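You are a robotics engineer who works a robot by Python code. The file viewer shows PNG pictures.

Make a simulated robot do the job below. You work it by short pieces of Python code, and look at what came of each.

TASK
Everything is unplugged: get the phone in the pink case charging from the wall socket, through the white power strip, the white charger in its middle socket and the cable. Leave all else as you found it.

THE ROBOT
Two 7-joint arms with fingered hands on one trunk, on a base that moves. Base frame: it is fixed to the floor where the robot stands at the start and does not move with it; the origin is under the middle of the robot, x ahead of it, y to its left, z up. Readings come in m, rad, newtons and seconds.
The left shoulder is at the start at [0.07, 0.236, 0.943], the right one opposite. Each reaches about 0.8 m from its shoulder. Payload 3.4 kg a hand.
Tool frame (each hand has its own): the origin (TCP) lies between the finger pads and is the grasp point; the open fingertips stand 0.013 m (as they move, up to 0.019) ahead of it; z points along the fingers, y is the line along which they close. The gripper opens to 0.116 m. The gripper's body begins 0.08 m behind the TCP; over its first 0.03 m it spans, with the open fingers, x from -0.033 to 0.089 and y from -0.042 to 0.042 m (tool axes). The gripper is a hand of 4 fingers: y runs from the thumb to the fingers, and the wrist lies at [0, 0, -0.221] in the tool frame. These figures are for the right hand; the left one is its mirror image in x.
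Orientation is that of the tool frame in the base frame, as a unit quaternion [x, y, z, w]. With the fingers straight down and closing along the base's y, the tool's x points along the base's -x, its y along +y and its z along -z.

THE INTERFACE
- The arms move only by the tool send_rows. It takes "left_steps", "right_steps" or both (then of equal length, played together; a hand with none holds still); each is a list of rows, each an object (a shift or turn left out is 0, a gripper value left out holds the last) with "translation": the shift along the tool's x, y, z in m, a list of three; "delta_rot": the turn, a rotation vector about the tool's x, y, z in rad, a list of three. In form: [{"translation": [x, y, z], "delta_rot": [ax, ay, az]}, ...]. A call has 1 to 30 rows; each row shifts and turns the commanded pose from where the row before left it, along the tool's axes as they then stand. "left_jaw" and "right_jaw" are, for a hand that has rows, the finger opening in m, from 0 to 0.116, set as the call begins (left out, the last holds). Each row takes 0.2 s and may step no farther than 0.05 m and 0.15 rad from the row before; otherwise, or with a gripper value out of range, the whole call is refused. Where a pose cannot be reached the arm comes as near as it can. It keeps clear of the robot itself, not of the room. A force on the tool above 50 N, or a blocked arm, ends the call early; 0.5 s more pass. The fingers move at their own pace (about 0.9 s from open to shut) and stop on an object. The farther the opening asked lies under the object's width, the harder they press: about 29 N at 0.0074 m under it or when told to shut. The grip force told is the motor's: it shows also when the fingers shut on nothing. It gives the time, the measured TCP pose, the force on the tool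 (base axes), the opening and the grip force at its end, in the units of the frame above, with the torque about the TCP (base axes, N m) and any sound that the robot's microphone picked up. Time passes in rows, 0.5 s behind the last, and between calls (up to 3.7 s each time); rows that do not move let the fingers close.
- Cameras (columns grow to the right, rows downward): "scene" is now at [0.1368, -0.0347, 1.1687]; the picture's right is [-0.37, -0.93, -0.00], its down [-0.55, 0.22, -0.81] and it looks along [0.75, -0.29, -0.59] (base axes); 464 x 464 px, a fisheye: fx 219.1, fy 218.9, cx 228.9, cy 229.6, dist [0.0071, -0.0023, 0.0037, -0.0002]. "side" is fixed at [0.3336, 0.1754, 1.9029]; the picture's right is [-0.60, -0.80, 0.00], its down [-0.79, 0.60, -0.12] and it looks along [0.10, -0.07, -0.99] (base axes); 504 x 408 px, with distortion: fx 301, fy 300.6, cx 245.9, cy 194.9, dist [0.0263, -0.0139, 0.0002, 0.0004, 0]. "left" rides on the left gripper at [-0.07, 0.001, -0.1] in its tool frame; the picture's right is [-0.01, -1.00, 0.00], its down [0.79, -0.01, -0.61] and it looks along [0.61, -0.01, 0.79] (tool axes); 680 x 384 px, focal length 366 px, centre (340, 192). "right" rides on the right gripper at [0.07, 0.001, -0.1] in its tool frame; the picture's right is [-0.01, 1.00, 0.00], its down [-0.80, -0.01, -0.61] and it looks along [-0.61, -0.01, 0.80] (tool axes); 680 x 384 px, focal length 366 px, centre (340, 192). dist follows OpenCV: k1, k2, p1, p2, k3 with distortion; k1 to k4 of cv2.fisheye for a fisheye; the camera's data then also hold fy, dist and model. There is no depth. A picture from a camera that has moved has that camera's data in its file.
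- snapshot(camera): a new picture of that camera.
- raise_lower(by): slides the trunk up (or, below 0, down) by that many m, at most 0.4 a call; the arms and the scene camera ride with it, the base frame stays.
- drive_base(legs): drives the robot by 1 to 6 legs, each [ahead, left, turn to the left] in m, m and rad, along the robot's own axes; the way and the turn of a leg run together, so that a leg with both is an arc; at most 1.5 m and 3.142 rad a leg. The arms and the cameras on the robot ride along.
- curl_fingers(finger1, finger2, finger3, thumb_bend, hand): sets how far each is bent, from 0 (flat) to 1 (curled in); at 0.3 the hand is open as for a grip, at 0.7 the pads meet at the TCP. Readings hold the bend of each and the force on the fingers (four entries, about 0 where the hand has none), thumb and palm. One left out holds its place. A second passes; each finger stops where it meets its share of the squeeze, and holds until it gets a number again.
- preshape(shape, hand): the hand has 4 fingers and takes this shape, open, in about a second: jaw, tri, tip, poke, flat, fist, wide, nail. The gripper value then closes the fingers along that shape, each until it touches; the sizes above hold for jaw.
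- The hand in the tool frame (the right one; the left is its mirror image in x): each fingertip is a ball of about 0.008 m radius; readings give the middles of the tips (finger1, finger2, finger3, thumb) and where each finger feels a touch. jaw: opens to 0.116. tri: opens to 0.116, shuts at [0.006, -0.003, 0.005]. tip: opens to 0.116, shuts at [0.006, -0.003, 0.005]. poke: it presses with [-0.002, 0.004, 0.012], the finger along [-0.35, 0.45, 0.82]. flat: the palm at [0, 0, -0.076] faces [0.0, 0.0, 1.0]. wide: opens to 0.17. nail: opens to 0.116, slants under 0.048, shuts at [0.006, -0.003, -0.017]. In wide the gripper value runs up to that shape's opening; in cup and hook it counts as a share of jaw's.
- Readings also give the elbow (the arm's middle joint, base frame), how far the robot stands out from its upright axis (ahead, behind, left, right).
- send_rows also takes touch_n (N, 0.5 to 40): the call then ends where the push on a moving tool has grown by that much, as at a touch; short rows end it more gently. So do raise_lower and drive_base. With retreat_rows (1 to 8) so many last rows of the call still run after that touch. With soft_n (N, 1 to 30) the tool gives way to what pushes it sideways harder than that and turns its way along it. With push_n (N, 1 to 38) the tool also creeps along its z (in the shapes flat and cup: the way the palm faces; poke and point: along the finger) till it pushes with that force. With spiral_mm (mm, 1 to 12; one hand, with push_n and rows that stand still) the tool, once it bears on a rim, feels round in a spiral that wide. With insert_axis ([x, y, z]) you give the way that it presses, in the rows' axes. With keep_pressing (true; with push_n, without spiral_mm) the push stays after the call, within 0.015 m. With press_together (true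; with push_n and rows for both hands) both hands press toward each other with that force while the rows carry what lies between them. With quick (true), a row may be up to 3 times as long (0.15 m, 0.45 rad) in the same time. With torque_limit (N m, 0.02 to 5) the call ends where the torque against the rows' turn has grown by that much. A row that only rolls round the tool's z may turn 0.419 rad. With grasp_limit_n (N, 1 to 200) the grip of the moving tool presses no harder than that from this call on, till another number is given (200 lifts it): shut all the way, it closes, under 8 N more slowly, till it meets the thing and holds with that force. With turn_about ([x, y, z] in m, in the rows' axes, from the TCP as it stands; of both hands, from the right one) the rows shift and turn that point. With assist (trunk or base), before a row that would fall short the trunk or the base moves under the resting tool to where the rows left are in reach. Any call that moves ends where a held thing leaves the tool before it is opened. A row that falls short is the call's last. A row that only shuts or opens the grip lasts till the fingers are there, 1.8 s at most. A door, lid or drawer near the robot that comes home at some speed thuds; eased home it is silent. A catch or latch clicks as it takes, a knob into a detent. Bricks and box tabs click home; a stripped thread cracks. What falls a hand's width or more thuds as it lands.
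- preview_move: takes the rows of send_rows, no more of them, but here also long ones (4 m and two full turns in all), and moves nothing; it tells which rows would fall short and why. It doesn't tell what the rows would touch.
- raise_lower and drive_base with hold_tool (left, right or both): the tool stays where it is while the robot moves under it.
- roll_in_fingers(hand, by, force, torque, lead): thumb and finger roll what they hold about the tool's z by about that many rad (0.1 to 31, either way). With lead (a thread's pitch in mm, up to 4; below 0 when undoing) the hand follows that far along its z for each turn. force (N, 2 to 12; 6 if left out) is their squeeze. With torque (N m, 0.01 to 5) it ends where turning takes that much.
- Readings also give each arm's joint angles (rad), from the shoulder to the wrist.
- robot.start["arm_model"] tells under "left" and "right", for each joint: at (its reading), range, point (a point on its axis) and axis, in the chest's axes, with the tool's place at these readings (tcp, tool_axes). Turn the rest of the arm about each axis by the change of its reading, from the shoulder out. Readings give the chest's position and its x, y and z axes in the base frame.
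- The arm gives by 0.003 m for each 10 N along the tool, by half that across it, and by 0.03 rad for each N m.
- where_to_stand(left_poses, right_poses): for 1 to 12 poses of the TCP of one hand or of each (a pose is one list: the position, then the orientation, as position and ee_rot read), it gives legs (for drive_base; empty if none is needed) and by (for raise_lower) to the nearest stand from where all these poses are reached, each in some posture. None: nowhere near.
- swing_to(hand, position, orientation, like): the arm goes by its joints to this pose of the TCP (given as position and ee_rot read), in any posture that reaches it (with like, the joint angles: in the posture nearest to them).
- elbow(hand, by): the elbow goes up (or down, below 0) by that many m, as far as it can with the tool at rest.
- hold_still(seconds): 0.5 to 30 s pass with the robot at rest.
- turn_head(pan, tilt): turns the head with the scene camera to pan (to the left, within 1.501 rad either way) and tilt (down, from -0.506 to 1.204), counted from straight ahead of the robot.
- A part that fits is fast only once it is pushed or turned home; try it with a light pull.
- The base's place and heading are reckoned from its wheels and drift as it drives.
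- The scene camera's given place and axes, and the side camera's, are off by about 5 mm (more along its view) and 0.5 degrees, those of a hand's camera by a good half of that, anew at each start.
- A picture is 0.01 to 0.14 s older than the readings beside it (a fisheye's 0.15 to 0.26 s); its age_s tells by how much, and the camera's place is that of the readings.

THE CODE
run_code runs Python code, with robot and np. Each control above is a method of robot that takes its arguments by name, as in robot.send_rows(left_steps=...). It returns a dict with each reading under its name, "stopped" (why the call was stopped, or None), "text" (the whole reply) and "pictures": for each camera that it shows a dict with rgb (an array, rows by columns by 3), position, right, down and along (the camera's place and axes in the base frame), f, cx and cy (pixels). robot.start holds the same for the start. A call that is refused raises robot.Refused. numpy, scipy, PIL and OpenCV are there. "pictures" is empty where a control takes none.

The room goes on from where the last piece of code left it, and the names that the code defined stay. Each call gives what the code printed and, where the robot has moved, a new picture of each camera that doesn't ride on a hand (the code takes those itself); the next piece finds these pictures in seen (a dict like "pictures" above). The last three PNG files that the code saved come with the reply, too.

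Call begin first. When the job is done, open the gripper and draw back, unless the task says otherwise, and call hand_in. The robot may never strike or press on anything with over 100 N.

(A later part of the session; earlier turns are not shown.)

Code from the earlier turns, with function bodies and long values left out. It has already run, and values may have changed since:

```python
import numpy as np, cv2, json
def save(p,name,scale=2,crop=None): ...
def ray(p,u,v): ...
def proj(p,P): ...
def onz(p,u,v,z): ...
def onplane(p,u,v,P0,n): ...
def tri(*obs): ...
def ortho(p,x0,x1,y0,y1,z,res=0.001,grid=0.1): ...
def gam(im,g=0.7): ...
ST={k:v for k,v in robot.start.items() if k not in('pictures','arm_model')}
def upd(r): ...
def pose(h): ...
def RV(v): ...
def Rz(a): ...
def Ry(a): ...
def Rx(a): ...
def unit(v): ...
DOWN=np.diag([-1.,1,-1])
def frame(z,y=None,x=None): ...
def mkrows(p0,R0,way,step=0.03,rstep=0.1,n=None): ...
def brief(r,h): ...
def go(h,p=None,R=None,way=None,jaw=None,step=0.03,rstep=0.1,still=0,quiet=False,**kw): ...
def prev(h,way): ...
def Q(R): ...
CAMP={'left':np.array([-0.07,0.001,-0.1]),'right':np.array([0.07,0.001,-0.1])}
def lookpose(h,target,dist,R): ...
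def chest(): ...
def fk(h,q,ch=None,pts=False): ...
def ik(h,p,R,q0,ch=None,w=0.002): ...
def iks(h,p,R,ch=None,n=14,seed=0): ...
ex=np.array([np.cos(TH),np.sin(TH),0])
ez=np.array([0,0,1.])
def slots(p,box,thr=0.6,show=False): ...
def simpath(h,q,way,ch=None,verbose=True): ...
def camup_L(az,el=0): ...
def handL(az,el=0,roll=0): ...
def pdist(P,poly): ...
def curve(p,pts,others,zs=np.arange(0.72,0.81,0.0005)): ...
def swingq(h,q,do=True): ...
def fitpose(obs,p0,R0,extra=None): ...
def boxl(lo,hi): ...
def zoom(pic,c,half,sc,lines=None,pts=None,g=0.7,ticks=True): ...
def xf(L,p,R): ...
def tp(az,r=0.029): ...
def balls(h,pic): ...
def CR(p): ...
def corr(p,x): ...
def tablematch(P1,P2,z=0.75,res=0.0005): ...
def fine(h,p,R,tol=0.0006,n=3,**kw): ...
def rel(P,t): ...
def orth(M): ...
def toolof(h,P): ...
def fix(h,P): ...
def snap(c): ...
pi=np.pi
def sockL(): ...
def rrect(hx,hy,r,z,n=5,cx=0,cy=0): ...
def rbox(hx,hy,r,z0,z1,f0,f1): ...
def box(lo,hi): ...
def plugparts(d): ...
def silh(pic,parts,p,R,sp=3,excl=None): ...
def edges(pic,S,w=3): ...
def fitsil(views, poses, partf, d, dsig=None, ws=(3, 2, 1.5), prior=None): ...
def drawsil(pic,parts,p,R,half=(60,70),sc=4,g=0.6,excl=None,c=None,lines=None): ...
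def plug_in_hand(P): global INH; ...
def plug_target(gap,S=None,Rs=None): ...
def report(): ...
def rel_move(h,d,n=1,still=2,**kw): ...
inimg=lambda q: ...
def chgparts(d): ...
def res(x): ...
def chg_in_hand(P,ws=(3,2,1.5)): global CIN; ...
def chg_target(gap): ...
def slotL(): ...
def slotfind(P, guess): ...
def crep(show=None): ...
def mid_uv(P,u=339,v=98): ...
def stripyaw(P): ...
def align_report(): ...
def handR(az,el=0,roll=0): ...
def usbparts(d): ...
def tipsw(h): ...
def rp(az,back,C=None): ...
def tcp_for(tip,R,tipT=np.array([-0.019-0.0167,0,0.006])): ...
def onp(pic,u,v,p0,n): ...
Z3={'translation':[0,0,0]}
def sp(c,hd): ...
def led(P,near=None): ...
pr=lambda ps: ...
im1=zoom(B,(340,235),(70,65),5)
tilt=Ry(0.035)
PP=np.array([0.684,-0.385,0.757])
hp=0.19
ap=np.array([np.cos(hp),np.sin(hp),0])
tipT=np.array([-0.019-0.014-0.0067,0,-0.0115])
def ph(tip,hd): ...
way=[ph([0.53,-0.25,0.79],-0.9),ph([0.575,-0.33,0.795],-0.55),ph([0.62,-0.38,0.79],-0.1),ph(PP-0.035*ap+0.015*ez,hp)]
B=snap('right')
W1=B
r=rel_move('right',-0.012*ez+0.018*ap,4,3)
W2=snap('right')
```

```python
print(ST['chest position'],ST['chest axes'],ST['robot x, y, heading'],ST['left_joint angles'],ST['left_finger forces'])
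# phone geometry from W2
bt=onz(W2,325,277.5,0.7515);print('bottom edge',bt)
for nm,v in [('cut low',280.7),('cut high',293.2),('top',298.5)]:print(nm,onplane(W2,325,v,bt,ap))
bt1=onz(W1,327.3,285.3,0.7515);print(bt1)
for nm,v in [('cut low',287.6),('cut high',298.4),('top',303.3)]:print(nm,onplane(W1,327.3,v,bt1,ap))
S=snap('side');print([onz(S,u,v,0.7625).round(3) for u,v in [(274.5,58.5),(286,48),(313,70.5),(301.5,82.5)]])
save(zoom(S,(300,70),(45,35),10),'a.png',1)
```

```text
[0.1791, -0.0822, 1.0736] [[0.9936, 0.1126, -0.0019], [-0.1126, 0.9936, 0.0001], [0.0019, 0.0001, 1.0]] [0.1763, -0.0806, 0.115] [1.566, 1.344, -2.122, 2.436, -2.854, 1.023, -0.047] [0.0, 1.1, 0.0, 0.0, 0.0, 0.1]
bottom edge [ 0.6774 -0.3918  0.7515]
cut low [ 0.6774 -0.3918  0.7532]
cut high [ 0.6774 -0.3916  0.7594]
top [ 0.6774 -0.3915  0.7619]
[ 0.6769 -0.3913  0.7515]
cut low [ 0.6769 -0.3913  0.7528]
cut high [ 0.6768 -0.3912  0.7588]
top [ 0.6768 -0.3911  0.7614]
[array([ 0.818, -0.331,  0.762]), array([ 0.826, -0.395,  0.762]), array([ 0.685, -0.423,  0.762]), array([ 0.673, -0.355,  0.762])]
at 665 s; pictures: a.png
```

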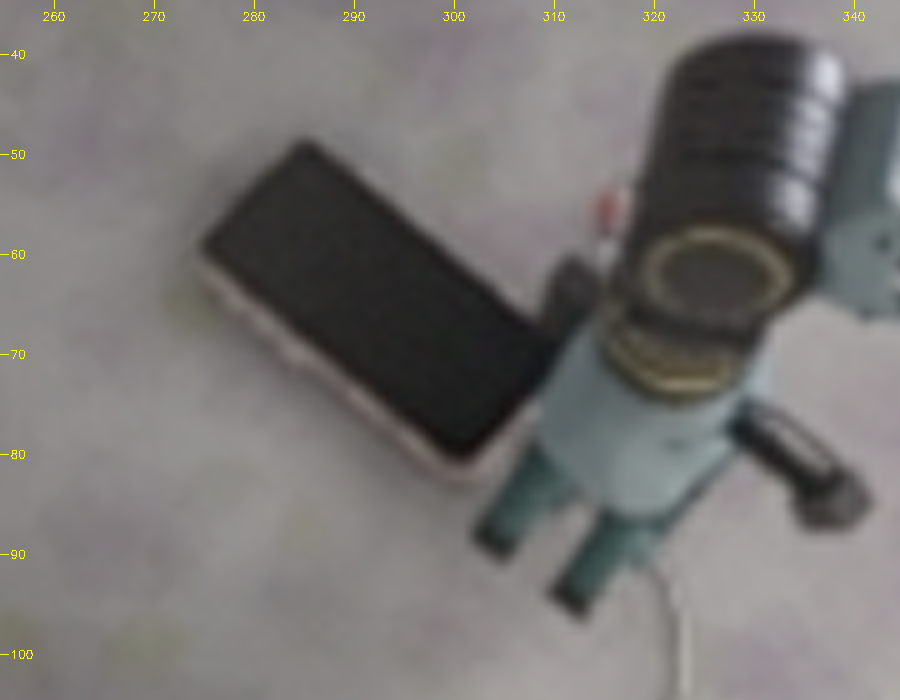

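```python
FE=np.array([0.826,-0.363,0.7605])
def chp(x,y,th,z): return (np.array([x+0.003,y,z]),Rz(th))
qL=np.array(ST['left_joint angles']);qR=np.array(ST['right_joint angles'])
pL,RL=pose('left');pR,RR=pose('right')
for (x,y,th,z) in [(0.20,-0.22,-0.1,1.0),(0.21,-0.25,-0.2,1.0),(0.21,-0.25,-0.2,1.07),(0.22,-0.30,-0.1,1.0)]:
    ch=chp(x,y,th,z);print(x,y,th,z)
    q=simpath('left',qL,[],ch) ;q,e=ik('left',pL,RL,qL,ch);print(' strip',q.round(2),round(e,4))
    q2,e=ik('right',pR,RR,qR,ch);print(' right',q2.round(2),round(e,4))
    Rv=handL(-1.38,-0.15);Rb=handL(-0.9,-0.8)
    simpath('left',q,[(pL+0.13*ez,RL),(np.array([0.66,-0.05,0.90]),handL(-1.0,-0.5)),(np.array([0.65,-0.26,0.80]),Rv),(np.array([0.80,-0.28,0.84]),Rb),(FE+0.02*ap-Rb@np.array([0.019,0,0.005]),Rb)],ch)
```

```text
0.2 -0.22 -0.1 1.0
 strip [ 1.26  2.33 -1.64  2.48 -2.16  0.53 -0.9 ] 0.0001
 right [ 1.26  0.68 -1.3   1.83  1.39 -1.72 -0.75] 0.0
[ 1.27  2.44 -1.12  2.46 -1.48  0.81 -1.21] margin 0.02 err 0.0013 elbow [0.14 0.22 1.07]
[ 1.32  1.75 -1.32  2.33 -1.    0.56 -2.18] margin 0.02 err 0.0024 elbow [0.3  0.28 1.01]
[ 0.69  0.96 -1.12  2.   -0.8   0.33 -2.93] margin 0.02 err 0.0024 elbow [0.44 0.21 0.87]
[ 1.49  0.56 -1.47  1.6  -1.86  0.89 -1.26] margin 0.02 err 0.0024 elbow [0.55 0.1  0.98]
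[ 1.4   0.13 -1.5   1.02 -1.83  0.76 -1.45] margin 0.02 err 0.0024 elbow [ 0.56 -0.01  0.96]
0.21 -0.25 -0.2 1.0
 strip [ 0.75  2.54 -1.54  2.41 -2.79  0.07 -0.13] 0.0001
 right [ 1.29  0.46 -1.35  1.73  1.37 -1.73 -0.73] 0.0
[ 1.95  2.53 -1.4   2.4  -1.6   1.3  -1.44] margin 0.02 err 0.0161 elbow [0.17 0.18 0.93]
[ 1.92  2.07 -1.81  2.38 -1.04  0.82 -2.25] margin 0.02 err 0.0161 elbow [0.28 0.24 0.96]
[ 0.2   1.12 -0.64  2.14 -0.8   0.4  -2.98] margin 0.02 err 0.0161 elbow [0.42 0.19 0.87]
[ 1.08  0.74 -0.97  1.83 -2.05  1.14 -1.33] margin 0.02 err 0.0161 elbow [0.56 0.09 0.91]
[ 1.13  0.39 -1.12  1.36 -2.15  0.97 -1.41] margin 0.02 err 0.0161 elbow [0.58 0.   0.9 ]
0.21 -0.25 -0.2 1.07
 strip [ 1.07  2.37 -1.88  2.32 -2.84  0.2  -0.32] 0.0001
 right [ 1.17  0.45 -1.4   1.68  1.24 -1.62 -0.77] 0.0
[ 1.68  2.55 -1.56  2.4  -1.69  0.97 -1.41] margin 0.02 err 0.0158 elbow [0.16 0.18 1.05]
[ 1.68  2.04 -1.89  2.35 -0.95  0.58 -2.54] margin 0.02 err 0.0158 elbow [0.28 0.24 1.05]
[-0.09  0.76 -0.37  1.97 -1.13  0.66 -2.98] margin 0.02 err 0.0246 elbow [0.37 0.14 0.86]
[ 0.72  0.6  -0.72  1.8  -2.27  1.17 -1.49] margin 0.02 err 0.0246 elbow [0.52 0.07 0.91]
[ 0.87  0.28 -0.9   1.27 -2.34  0.95 -1.57] margin 0.02 err 0.0246 elbow [ 0.55 -0.02  0.91]
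0.22 -0.3 -0.1 1.0
 strip [ 1.69  2.46 -1.82  2.25 -1.74  0.73 -1.59] 0.0001
 right [ 1.27  0.47 -1.34  1.82  1.37 -1.73 -0.55] 0.0
[ 1.58  2.43 -1.32  2.24 -1.42  1.01 -1.56] margin 0.1 err 0.0 elbow [0.15 0.15 1.  ]
[ 1.7   1.97 -1.65  2.24 -0.82  0.82 -2.48] margin 0.1 err 0.0001 elbow [0.26 0.2  0.99]
[ 0.14  1.07 -0.53  2.09 -0.82  0.58 -2.98] margin 0.02 err 0.0018 elbow [0.38 0.16 0.86]
[ 1.06  0.73 -0.96  1.82 -1.97  1.14 -1.44] margin 0.02 err 0.0018 elbow [0.53 0.07 0.91]
[ 1.11  0.39 -1.11  1.39 -2.09  0.98 -1.5 ] margin 0.02 err 0.0018 elbow [ 0.56 -0.01  0.9 ]
at 665 s; pictures: none, as the robot has not moved
```

```python
p,R=pose('right')
r=rel_move('right',0.02*ez-0.0066*R[:,1]-0.005*ap,4,1)
r=upd(robot.drive_base(legs=[[0.01,-0.211,0]],hold_tool='both'));brief(r,'left');brief(r,'right');print(ST['robot x, y, heading'],ST['left_joint angles'],ST['right_joint angles'])
if not r['stopped']:
    r=upd(robot.drive_base(legs=[[0,0,-0.16]],hold_tool='both'));brief(r,'left');brief(r,'right');print(ST['robot x, y, heading'],ST['left_joint angles'],ST['right_joint angles'],ST['left_elbow'])
A=snap('left');print(led(A),ST['left_finger forces'],ST['right_finger forces']);save(A,'a.png',1);B=snap('right');save(B,'b.png',1)
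```

```text
[right] t=666.0 p=[ 0.625  -0.4026  0.7694] z=[-0.038 -0.004 -0.999] y=[-0.189  0.982  0.004] F=[0.5, 0.9, 0.2] T=[0.0, -0.02, -0.04] gap=0.0001 gf=29.0 stop=None
    ["right joints allow a turn about the tool's z of: [4.014, -1.745]"]
[left] t=671.0 p=[0.5931 0.2104 0.7828] z=[ 0.697  0.055 -0.715] y=[-0.081  0.997 -0.003] F=[-0.5, 0.7, -0.1] T=[0.0, 0.01, 0.01] gap=0.1173 gf=0.0 stop=None
[right] t=671.0 p=[ 0.625  -0.4023  0.7696] z=[-0.037 -0.008 -0.999] y=[-0.187  0.982 -0.   ] F=[-0.7, 0.0, -0.2] T=[-0.01, 0.0, 0.0] gap=0.0001 gf=29.3 stop=None
[0.2137, -0.2882, 0.114] [1.424, 1.897, -1.908, 2.121, -2.201, 0.41, -1.025] [1.121, 0.846, -1.34, 2.032, 1.288, -1.614, -0.497]
[left] t=673.1 p=[0.5903 0.2128 0.7831] z=[ 0.698  0.059 -0.714] y=[-0.089  0.996 -0.004] F=[0.8, 0.1, -0.7] T=[-0.02, 0.0, 0.0] gap=0.1173 gf=0.2 stop=None
[right] t=673.1 p=[ 0.6266 -0.3993  0.7693] z=[-0.03  -0.005 -1.   ] y=[-0.191  0.982  0.001] F=[0.6, 0.2, -1.1] T=[-0.01, -0.01, -0.03] gap=0.0001 gf=29.4 stop=None
[0.2131, -0.2927, -0.036] [1.321, 2.169, -1.901, 2.169, -2.147, 0.298, -1.093] [1.159, 0.597, -1.37, 1.864, 1.262, -1.644, -0.581] [0.1697, 0.1856, 1.0988]
(array([267.49, 344.98]), array([0.5317, 0.2273, 0.781 ]), 129, array([45.,  7.,  6.])) [0.0, 0.1, 0.0, 0.1, 0.0, 0.1] [0.1, 26.4, 24.0, 0.0, 0.1, 0.1]
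at 673 s; pictures: scene, side, a.png, b.png
```

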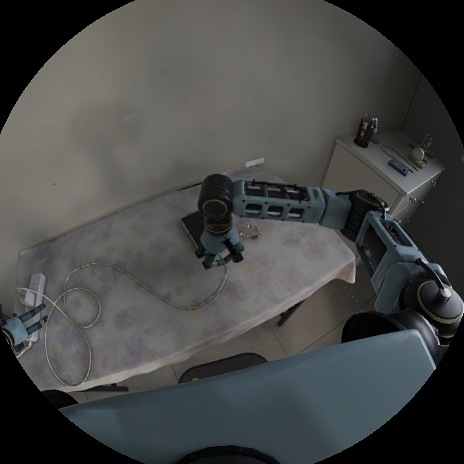

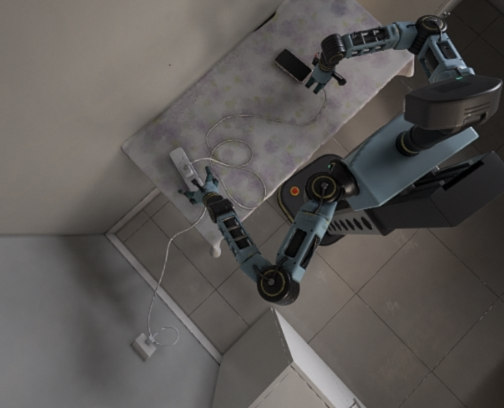

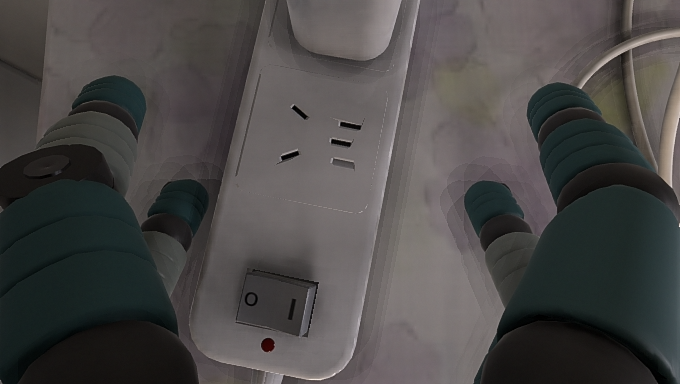

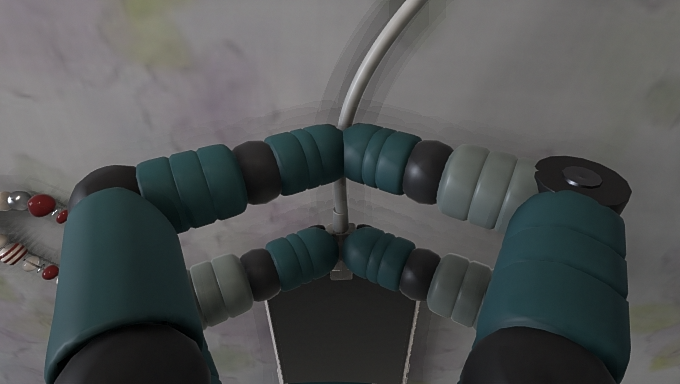

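```python
p,R=pose('right')
r=go('right',np.r_[p[:2],0.750],R,step=0.005,still=3,touch_n=4)
W3=snap('right');save(zoom(W3,(340,290),(95,40),9,g=0.8),'b.png',1)
print(led(snap('left')),ST['left_finger forces'])
```

```text
[right] t=674.7 p=[ 0.6276 -0.3986  0.7502] z=[-0.03  -0.005 -1.   ] y=[-0.191  0.982  0.001] F=[-0.1, -0.4, -0.5] T=[0.01, 0.0, -0.01] gap=0.0001 gf=28.4 stop=None
    ["right joints allow a turn about the tool's z of: [3.84, -2.443]"]
(array([267.38, 344.78]), array([0.5319, 0.2274, 0.781 ]), 131, array([47.,  8.,  7.])) [0.1, 0.0, 0.0, 0.0, 0.1, 0.0]
at 675 s; pictures: scene, side, b.png
```

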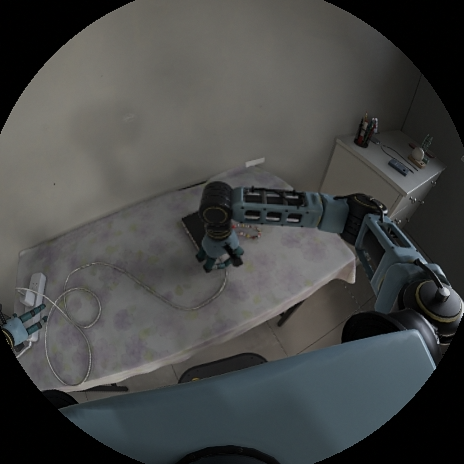

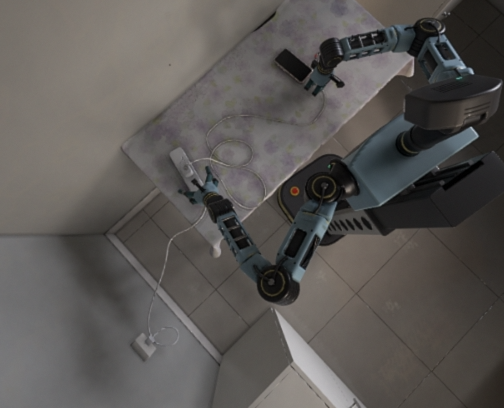

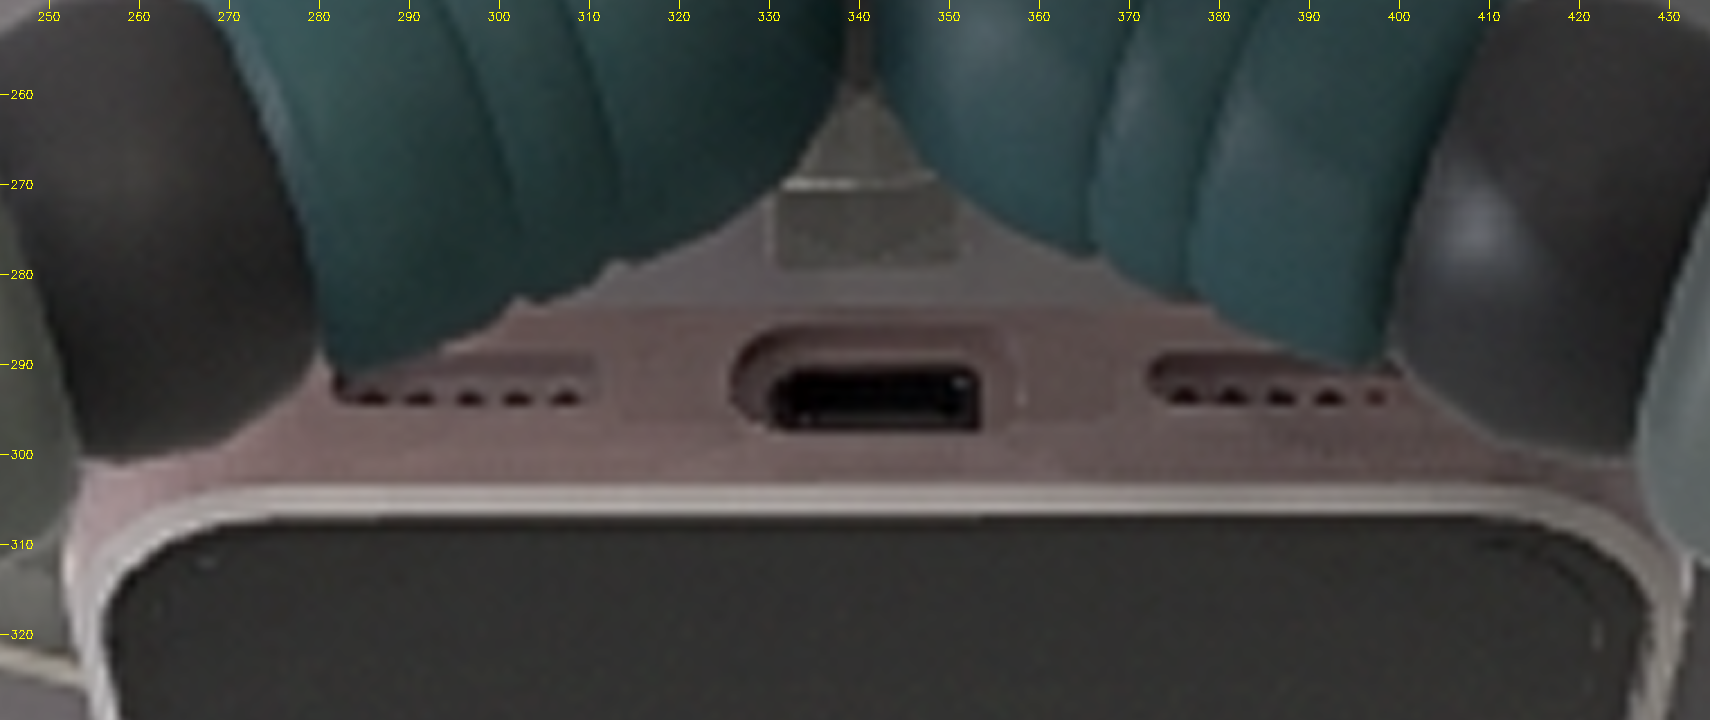

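```python
p,R=pose('right');tipw=p+R@tipT;print(tipw)
pL,RL=pose('left');qL=np.array(ST['left_joint angles'])
for roll in (0,1.4,-1.4):
    Rv=handL(-1.15 if roll else -1.4,-0.2 if roll else -0.15,roll)
    d=np.array([np.cos(-1.45),np.sin(-1.45),0])
    cam=tipw-(0.17 if roll else 0.215)*d;P=cam-Rv@CAMP['left'];P[2]=0.802
    cam=P+Rv@CAMP['left'];v=Rv.T@unit(tipw-cam)
    print(roll,P,cam,'camera side',(-Rv[:,0]).round(2),'angle off z',np.degrees(np.arctan2(v[0],v[2])).round(1),np.degrees(np.arcsin(v[1])).round(1))
    simpath('left',qL,[(pL+0.13*ez,RL),(np.array([0.64,-0.05,0.92]),handL(-0.9,-0.5,roll*0.6)),(P,Rv)])
```

```text
[ 0.6666 -0.3924  0.7611]
0 [ 0.6547 -0.2663  0.802 ] [ 0.6407 -0.179   0.8862] camera side [ 0.03 -0.15  0.99] angle off z 21.6 -2.5
[ 1.21  2.36 -1.41  2.3  -1.53  0.56 -1.44] margin 0.2 err 0.0001 elbow [0.14 0.16 1.14]
[ 1.51  1.91 -1.7   2.34 -0.9   0.53 -2.49] margin 0.12 err 0.0001 elbow [0.24 0.21 1.07]
[ 0.12  0.66 -0.48  1.81 -1.15  0.85 -2.98] margin 0.02 err 0.0021 elbow [0.35 0.1  0.85]
1.4 [ 0.7479 -0.2827  0.802 ] [ 0.6461 -0.2237  0.8345] camera side [-0.89 -0.43  0.17] angle off z -13.8 -14.9
[ 1.21  2.36 -1.41  2.3  -1.53  0.56 -1.44] margin 0.2 err 0.0001 elbow [0.14 0.16 1.14]
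[ 2.73  2.36 -2.54  2.35 -1.52  1.17 -2.98] margin 0.02 err 0.004 elbow [0.25 0.15 0.9 ]
[ 1.19  0.84 -1.8   1.66 -2.48 -0.32 -2.45] margin 0.02 err 0.018 elbow [0.49 0.12 0.99]
-1.4 [ 0.6221 -0.3394  0.802 ] [ 0.6461 -0.2237  0.8326] camera side [0.91 0.37 0.17] angle off z 17.9 9.0
[ 1.21  2.36 -1.41  2.3  -1.53  0.56 -1.44] margin 0.2 err 0.0001 elbow [0.14 0.16 1.14]
[ 1.33  1.91 -1.55  2.34 -0.81  0.49 -1.73] margin 0.15 err 0.0001 elbow [0.24 0.21 1.09]
[ 0.92  0.89 -1.68  2.08 -1.1  -0.23 -1.27] margin 0.12 err 0.0007 elbow [0.45 0.13 0.95]
at 675 s; pictures: none, as the robot has not moved
```

```python
Rv=handL(-1.15,-0.2,-1.4);cam=tipw+0.008*ap-0.225*d;PLv=cam-Rv@CAMP['left'];PLv[2]=0.815;print(PLv)
r=go('left',way=[(pL+0.03*ez-0.03*RL[:,2],RL),(pL+0.14*ez-0.02*ex,RL)],step=0.025)
r=go('left',way=[(np.array([0.64,-0.05,0.93]),handL(-0.9,-0.5,-0.84)),(PLv+0.04*ez,Rv),(PLv,Rv)],jaw=0.0,step=0.035,rstep=0.14,still=1);print(ST['left_joint angles'],ST['left_elbow'])
p,R=pose('right')
r=rel_move('right',0.008*ap-0.002*ez+0.0003*R[:,1],3,2)
A=snap('left');B=snap('right');S=snap('side')
uv=proj(A,np.array([tipw]))[0]
save(A,'a.png',1.5);save(zoom(A,uv,(45,45),10,g=0.6),'c.png',1);save(zoom(B,(340,280),(60,30),10,g=0.8),'b.png',1)
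```

```text
[ 0.6234 -0.2833  0.815 ]
[left] t=676.6 p=[0.57   0.2094 0.9218] z=[ 0.698  0.061 -0.714] y=[-0.09   0.996 -0.002] F=[0.1, 0.4, 0.4] T=[-0.02, 0.02, -0.03] gap=0.1173 gf=0.1 stop=None
    ["left joints allow a turn about the tool's z of: [1.396, -5.061]"]
[left] t=681.0 p=[ 0.6223 -0.282   0.8169] z=[ 0.403 -0.894 -0.197] y=[ 0.076  0.248 -0.966] F=[0.2, -0.4, 0.1] T=[0.0, -0.02, 0.0] gap=0.0001 gf=0.1 stop=None
    ["left joints allow a turn about the tool's z of: [1.745, -6.283]"]
[0.443, 1.07, -1.141, 2.157, -0.469, 0.052, -2.028] [0.3759, 0.1667, 0.941]
[right] t=682.1 p=[ 0.6342 -0.3956  0.7474] z=[-0.03  -0.003 -1.   ] y=[-0.191  0.982  0.003] F=[0.2, 0.0, 0.1] T=[0.0, -0.03, -0.02] gap=0.0001 gf=29.0 stop=None
    ["right joints allow a turn about the tool's z of: [3.84, -2.443]"]
at 682 s; pictures: scene, side, a.png, c.png, b.png
```

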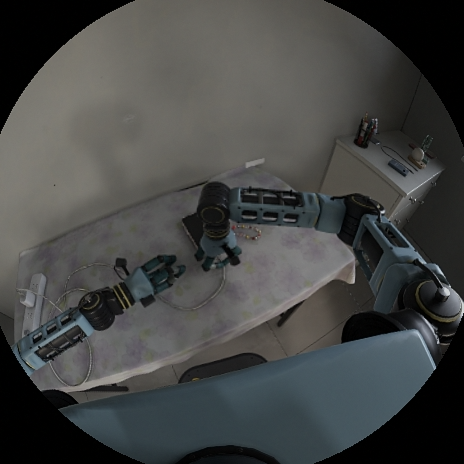

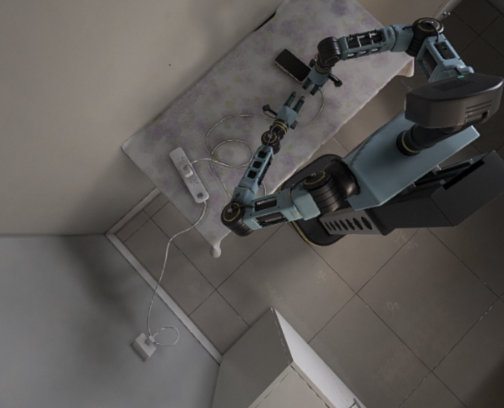

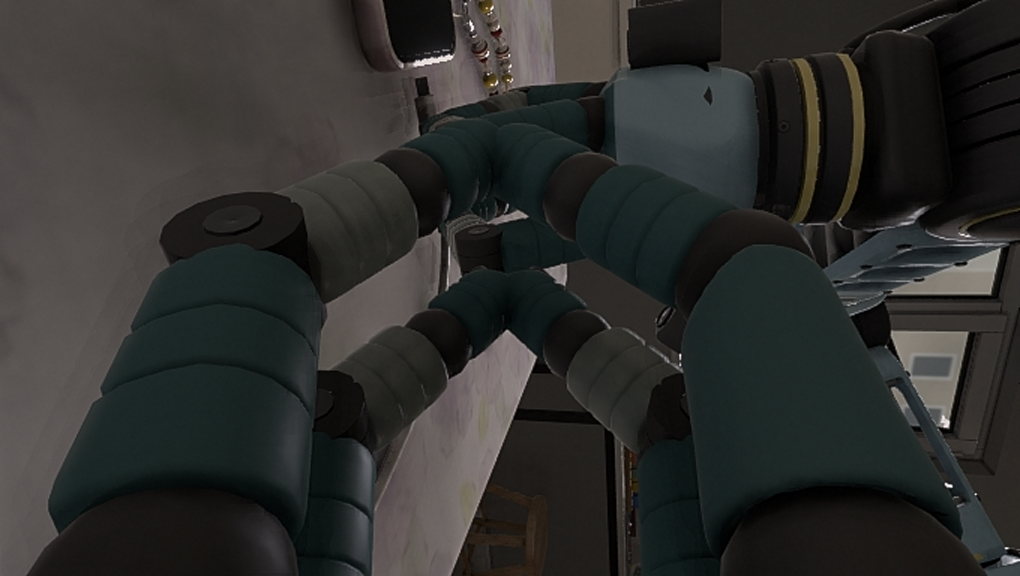

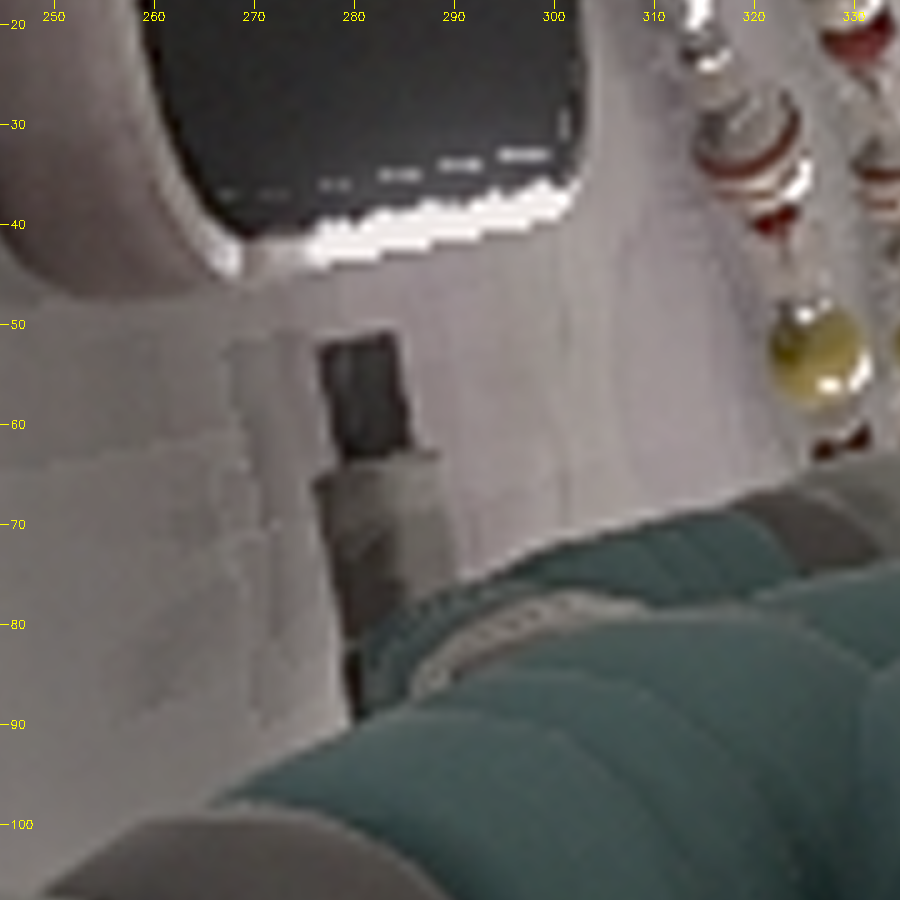

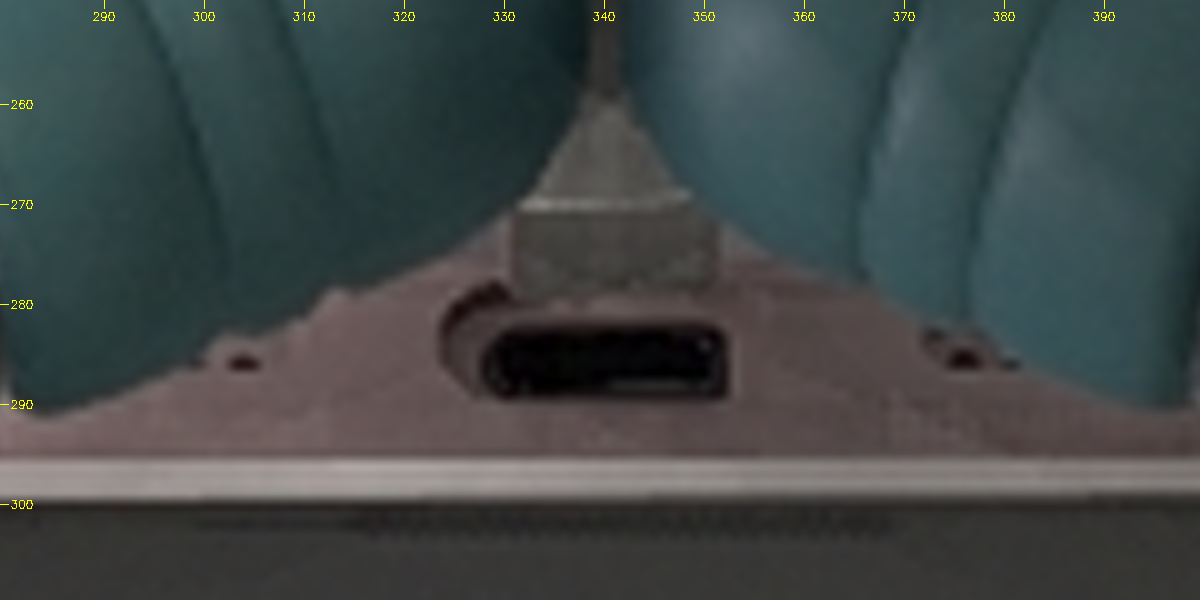

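```python
p,R=B['tool'];n=R[:,1]
tp,e=tri((A,280.3,51.3),(B,341.1,277.0));print(tp,e)
te,e2=tri((A,285.0,41.9),(B,340.5,295.5));print(te,e2)
# same-plane intersections from the left picture only
o=p+R@tipT
a=onp(A,280.3,51.3,o,n);b=onp(A,282.1,63.8,o,n);print('metal dir',unit(a-b),unit(a-b)@ap)
c1=onp(A,276,66,o+0.0045*n,n);c2=onp(A,280,89,o+0.0045*n,n);print('housing edge',unit(c1-c2))
# phone's left top edge as a level reference
for uv in [(259,20),(262.5,32),(269,45),(302,38.5)]:print(uv,onz(A,*uv,0.762))
print('tip',a)
print('right view: port',[onplane(B,340.5,v,te,ap) for v in (277.6,289.6)], 'tip',tp)
print(proj(A,np.array([tp,tp+0.01*ap,tp+0.01*ez,tp+0.01*n])))
print(proj(B,np.array([tp,tp+0.01*ap,tp+0.01*ez,tp+0.01*n])))
```

```text
[ 0.6733 -0.389   0.7561] [0.0006, 0.0006]
[ 0.6783 -0.3882  0.7601] [0.0003, 0.0003]
metal dir [0.9814 0.1904 0.0223] 0.9997491224001304
housing edge [ 0.9817  0.1906 -0.0032]
(259, 20) [ 0.6839 -0.3521  0.762 ]
(262.5, 32) [ 0.6787 -0.3547  0.762 ]
(269, 45) [ 0.6733 -0.3611  0.762 ]
(302, 38.5) [ 0.6839 -0.4149  0.762 ]
tip [ 0.6737 -0.3892  0.7565]
right view: port [array([ 0.6783, -0.388 ,  0.7511]), array([ 0.6783, -0.3881,  0.757 ])] tip [ 0.6733 -0.389   0.7561]
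[[279.6004  52.097 ]
 [276.6455  34.0871]
 [295.1981  50.4938]
 [273.2373  53.7014]]
[[340.5742 278.6467]
 [340.7316 296.0461]
 [340.7113 300.7697]
 [367.4439 278.4844]]
at 682 s; pictures: none, as the robot has not moved
```

```python
r=rel_move('right',-0.0013*ez-0.0002*n+0.002*ap,1,1)
r=rel_move('right',0.0033*ap,3,3)
A=snap('left');B=snap('right')
save(np.hstack([zoom(A,(280,50),(35,30),10,g=0.6),zoom(B,(340,278),(40,30),10,g=0.8)]),'b.png',1)
```

```text
[right] t=682.7 p=[ 0.6361 -0.397   0.7466] z=[-0.03  -0.003 -1.   ] y=[-0.191  0.982  0.003] F=[-0.5, 0.0, 0.1] T=[0.02, -0.02, -0.04] gap=0.0001 gf=29.1 stop=None
    ["right joints allow a turn about the tool's z of: [3.84, -2.443]"]
[right] t=684.0 p=[ 0.6385 -0.3967  0.7465] z=[-0.03  -0.003 -1.   ] y=[-0.193  0.981  0.003] F=[-1.6, 0.7, 0.8] T=[-0.01, -0.01, 0.0] gap=0.0001 gf=29.5 stop=None
    ["right joints allow a turn about the tool's z of: [3.84, -2.443]"]
at 684 s; pictures: scene, side, b.png
```

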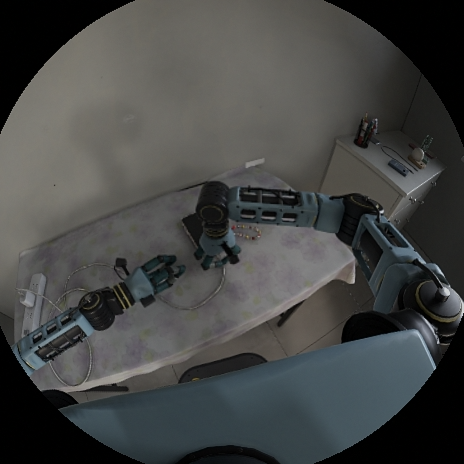

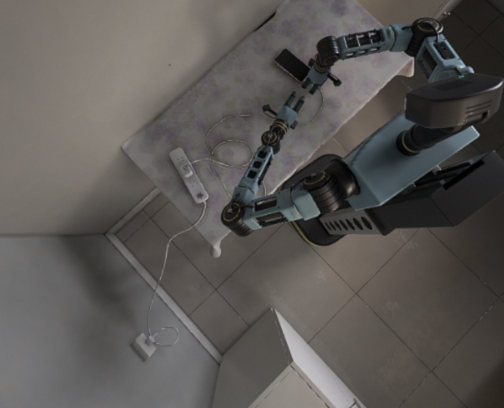

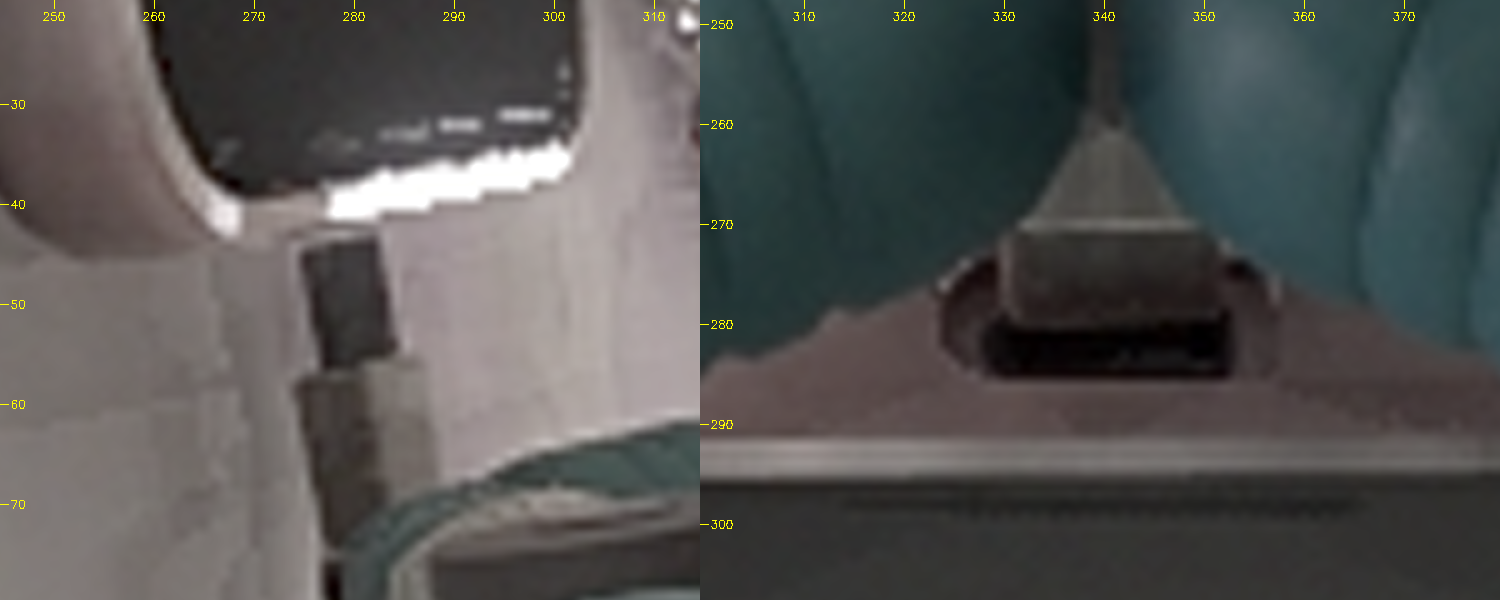

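```python
print(ST['right_mean force'])
ims=[]
def two():
    A=snap('left');B=snap('right')
    return np.hstack([zoom(A,(280,45),(35,22),8,g=0.6),zoom(B,(340,280),(40,22),8,g=0.8)])
r=rel_move('right',-0.002*ap+0.0006*ez,1,3);print(ST['right_mean force']);ims.append(two())
r=rel_move('right',0.002*ap,2,4);print(ST['right_mean force']);ims.append(two())
r=rel_move('right',0.002*ap,2,4);print(ST['right_mean force']);ims.append(two())
save(np.vstack(ims),'b.png',1)
```

```text
[-0.55, -0.07, -0.3]
[right] t=684.9 p=[ 0.6367 -0.3975  0.7453] z=[-0.032 -0.001 -0.999] y=[-0.191  0.982  0.005] F=[0.4, 1.0, 0.0] T=[-0.02, 0.0, 0.01] gap=0.0001 gf=29.2 stop=None
    ["right joints allow a turn about the tool's z of: [3.84, -2.443]"]
[-0.39, 0.15, 0.14]
[right] t=686.2 p=[ 0.6385 -0.3968  0.746 ] z=[-0.032 -0.001 -0.999] y=[-0.191  0.982  0.005] F=[-1.7, -0.1, -0.2] T=[0.0, -0.01, -0.02] gap=0.0001 gf=29.1 stop=None
    ["right joints allow a turn about the tool's z of: [3.84, -2.443]"]
[-0.74, -0.13, -0.56]
[right] t=687.5 p=[ 0.6417 -0.397   0.7468] z=[-0.032 -0.003 -0.999] y=[-0.191  0.982  0.003] F=[-1.3, -1.1, 0.1] T=[0.0, 0.01, -0.01] gap=0.0001 gf=29.0 stop=None
    ["right joints allow a turn about the tool's z of: [3.84, -2.443]"]
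[-0.96, -0.44, 0.54]
at 688 s; pictures: scene, side, b.png
```

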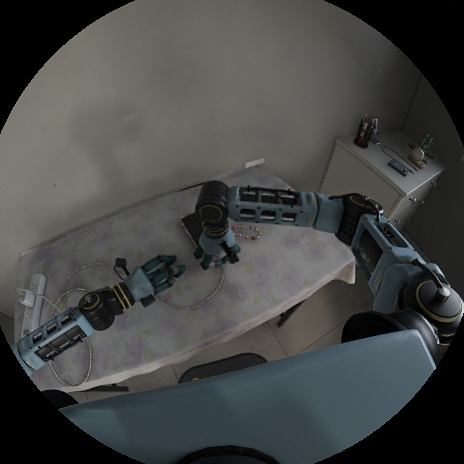

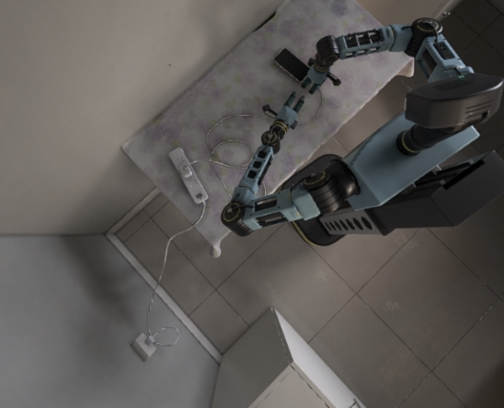

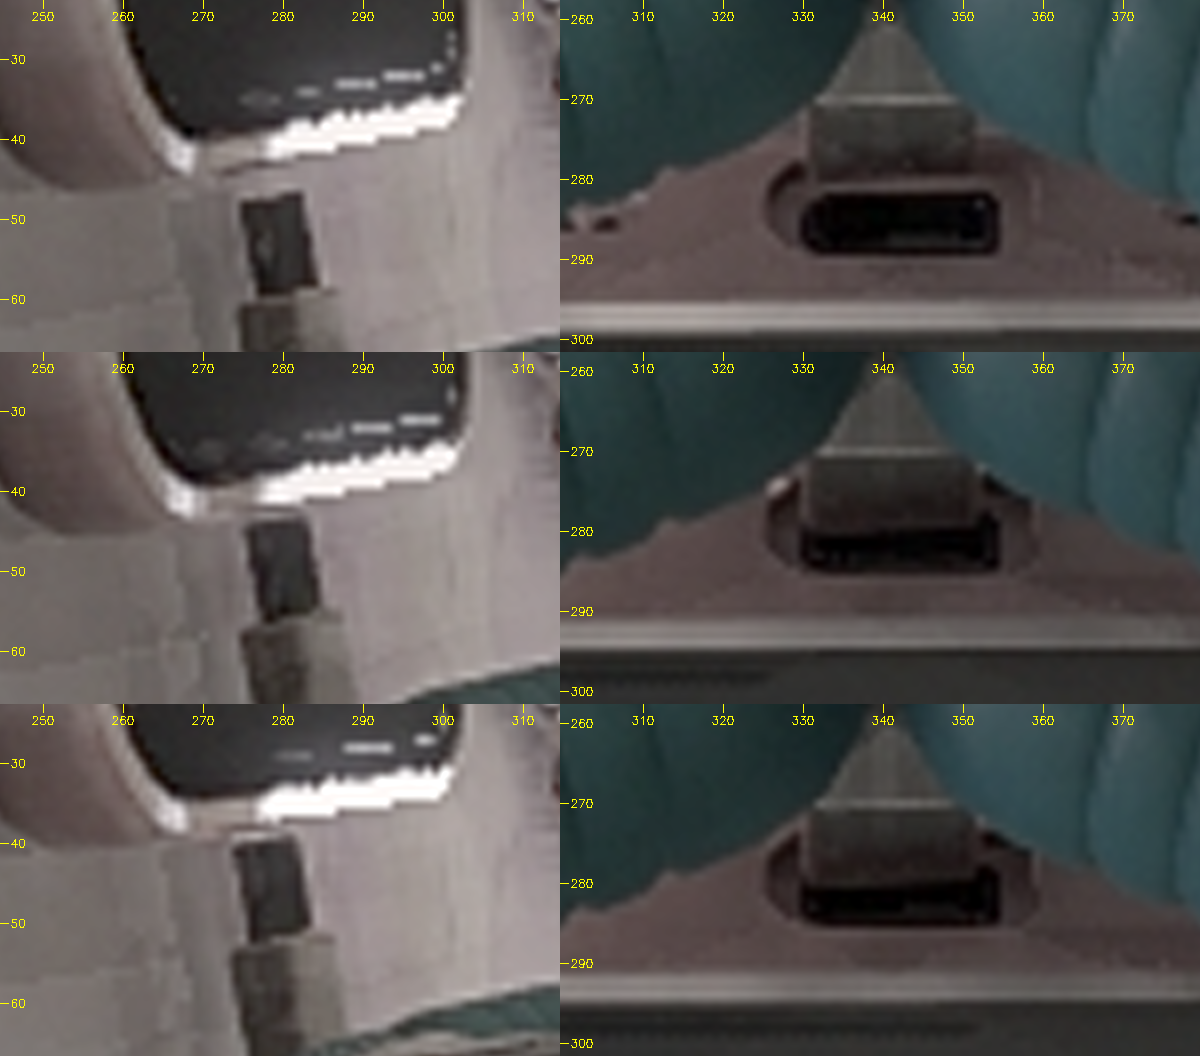

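```python
r=rel_move('right',-0.002*ap+0.0008*ez+0.0004*n,1,1)
for s in (0.35,-0.35):
    Rb=handL(-1.1,-0.8,s)
    if Rb[2,1]<0:break
print(s,Rb.round(2))
f2T=np.array([0.019,0.038,0.005])
FE=np.array([0.683,-0.388,0.7605])+0.150*ap
Pb=FE+0.016*ap-Rb@f2T;print(Pb,Pb-0.221*Rb[:,2])
pL,RL=pose('left')
way=[(pL+np.array([0.02,0.04,0.06]),RL),(np.array([0.76,-0.27,0.88]),handL(-1.1,-0.6,-0.3)),(Pb+0.04*ez,Rb)]
rr=prev('left',way+[(Pb,Rb)])
if 'every row' in rr['text']:
    r=go('left',way=way,jaw=0.06,step=0.03,rstep=0.14,still=2);print(ST['left_joint angles'],tipsw('left'))
A=snap('left');save(A,'a.png',1.5)
```

```text
[right] t=688.2 p=[ 0.6409 -0.397   0.7469] z=[-0.03  -0.005 -1.   ] y=[-0.191  0.982  0.001] F=[0.6, -0.5, 0.4] T=[0.05, 0.01, -0.02] gap=0.0001 gf=29.5 stop=None
    ["right joints allow a turn about the tool's z of: [3.84, -2.443]"]
-0.35 [[-0.61  0.73  0.32]
 [ 0.45  0.65 -0.62]
 [-0.65 -0.24 -0.72]]
[ 0.8285 -0.3865  0.7856] [ 0.7586 -0.2493  0.9441]
8 every row is in reach
left fingertips at the last pose, as now bent (base frame): [[0.847, -0.394, 0.793], [0.822, -0.38, 0.768], [0.816, -0.386, 0.77], [0.84, -0.399, 0.795]]
[left] t=693.1 p=[ 0.8281 -0.3854  0.8255] z=[ 0.313 -0.624 -0.716] y=[ 0.729  0.641 -0.241] F=[-0.2, 0.2, 0.5] T=[0.0, -0.04, 0.03] gap=0.0594 gf=0.0 stop=None
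    ["left joints allow a turn about the tool's z of: [1.396, -5.411]"]
[1.648, 0.236, -1.998, 1.197, -1.098, 0.466, -1.553] [[ 0.8686 -0.3726  0.8256]
 [ 0.845  -0.3558  0.8001]
 [ 0.7903 -0.4041  0.8184]
 [ 0.8138 -0.4216  0.8436]]
at 693 s; pictures: scene, side, a.png
```

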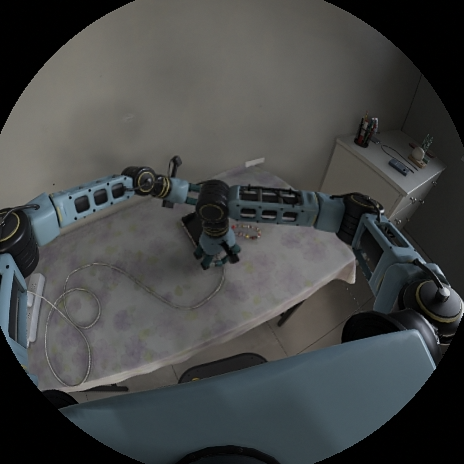

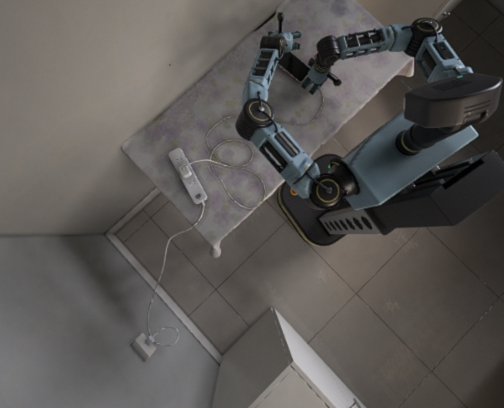

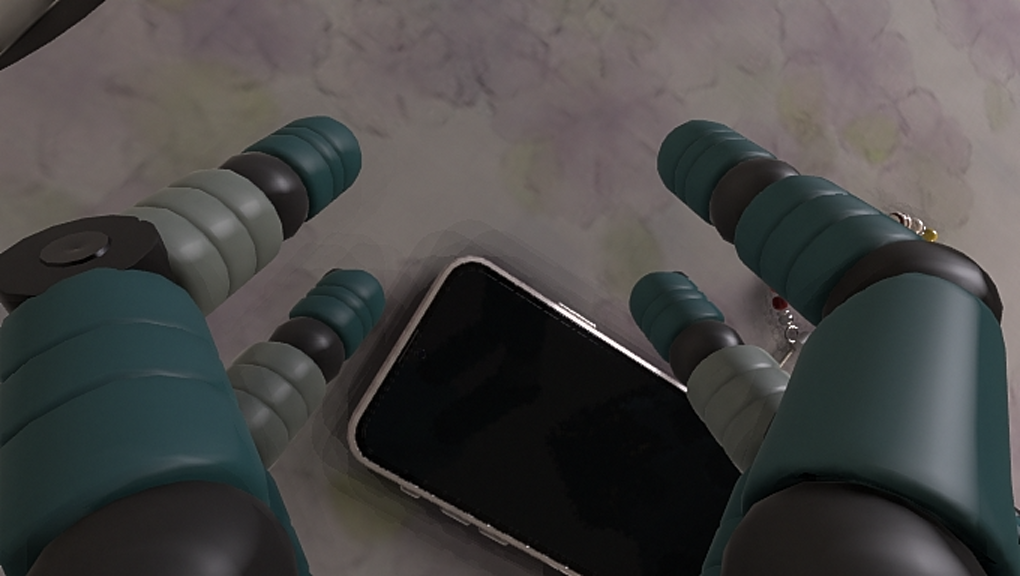

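```python
e1=onz(A,440/1.5,270/1.5,0.7615);e2=onz(A,351/1.5,415/1.5,0.7615);print(e1,e2)
s1=onz(A,500/1.5,266/1.5,0.7615);s2=onz(A,380/1.5,474/1.5,0.7615);print(s1,s2)
nn=np.array([-ap[1],ap[0],0])
ce=ap*(((e1+e2)/2)@ap)+nn*(((s1+s2)/2)@nn);ce[2]=0.7615;print(ce,np.arctan2(*(e2-e1)[1::-1])-pi/2,(s2-s1)@nn)
pL,RL=pose('left');b2=pL+RL@f2T
tg=ce+0.0115*ap;tg[2]=0.772
r=rel_move('left',tg-b2,4,1)
r=rel_move('left',-0.016*ez,8,0,touch_n=2.5)
print(tipsw('left'),ST['left_finger forces'])
A=snap('left');save(zoom(A,(300,220),(130,85),4,g=0.7),'a.png',1)
```

```text
[ 0.8344 -0.3855  0.7615] [ 0.8239 -0.3339  0.7615]
[ 0.8208 -0.4003  0.7615] [ 0.8051 -0.3264  0.7615]
[ 0.8293 -0.3602  0.7615] 0.19959428255520217 0.07559866059915703
[left] t=694.6 p=[ 0.8228 -0.386   0.7966] z=[ 0.312 -0.622 -0.718] y=[ 0.728  0.643 -0.24 ] F=[0.3, 0.5, 0.8] T=[-0.03, 0.0, 0.02] gap=0.0594 gf=0.1 stop=None
    ["left joints allow a turn about the tool's z of: [1.396, -5.411]"]
[left] t=696.9 p=[ 0.8238 -0.3879  0.7847] z=[ 0.311 -0.623 -0.718] y=[ 0.73   0.641 -0.239] F=[-0.9, -0.1, 0.3] T=[0.08, 0.0, -0.04] gap=0.0594 gf=0.1 stop=stopped in row 8 (left hand): the force on the tool changed by as much as was asked; the commanded pose now lies on the row's line, as far along as the tool got
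    ["left joints allow a turn about the tool's z of: [1.396, -5.411]", "stopped in row 8 (left hand): the force on the tool changed by as much as was asked; the commanded pose now lies on the row's line, as far along as the tool got"]
[[ 0.8644 -0.3752  0.7849]
 [ 0.8407 -0.357   0.7593]
 [ 0.786  -0.4065  0.7776]
 [ 0.8095 -0.4242  0.8027]] [0.0, 0.6, 0.0, 0.1, 0.0, 0.1]
at 697 s; pictures: scene, side, a.png
```

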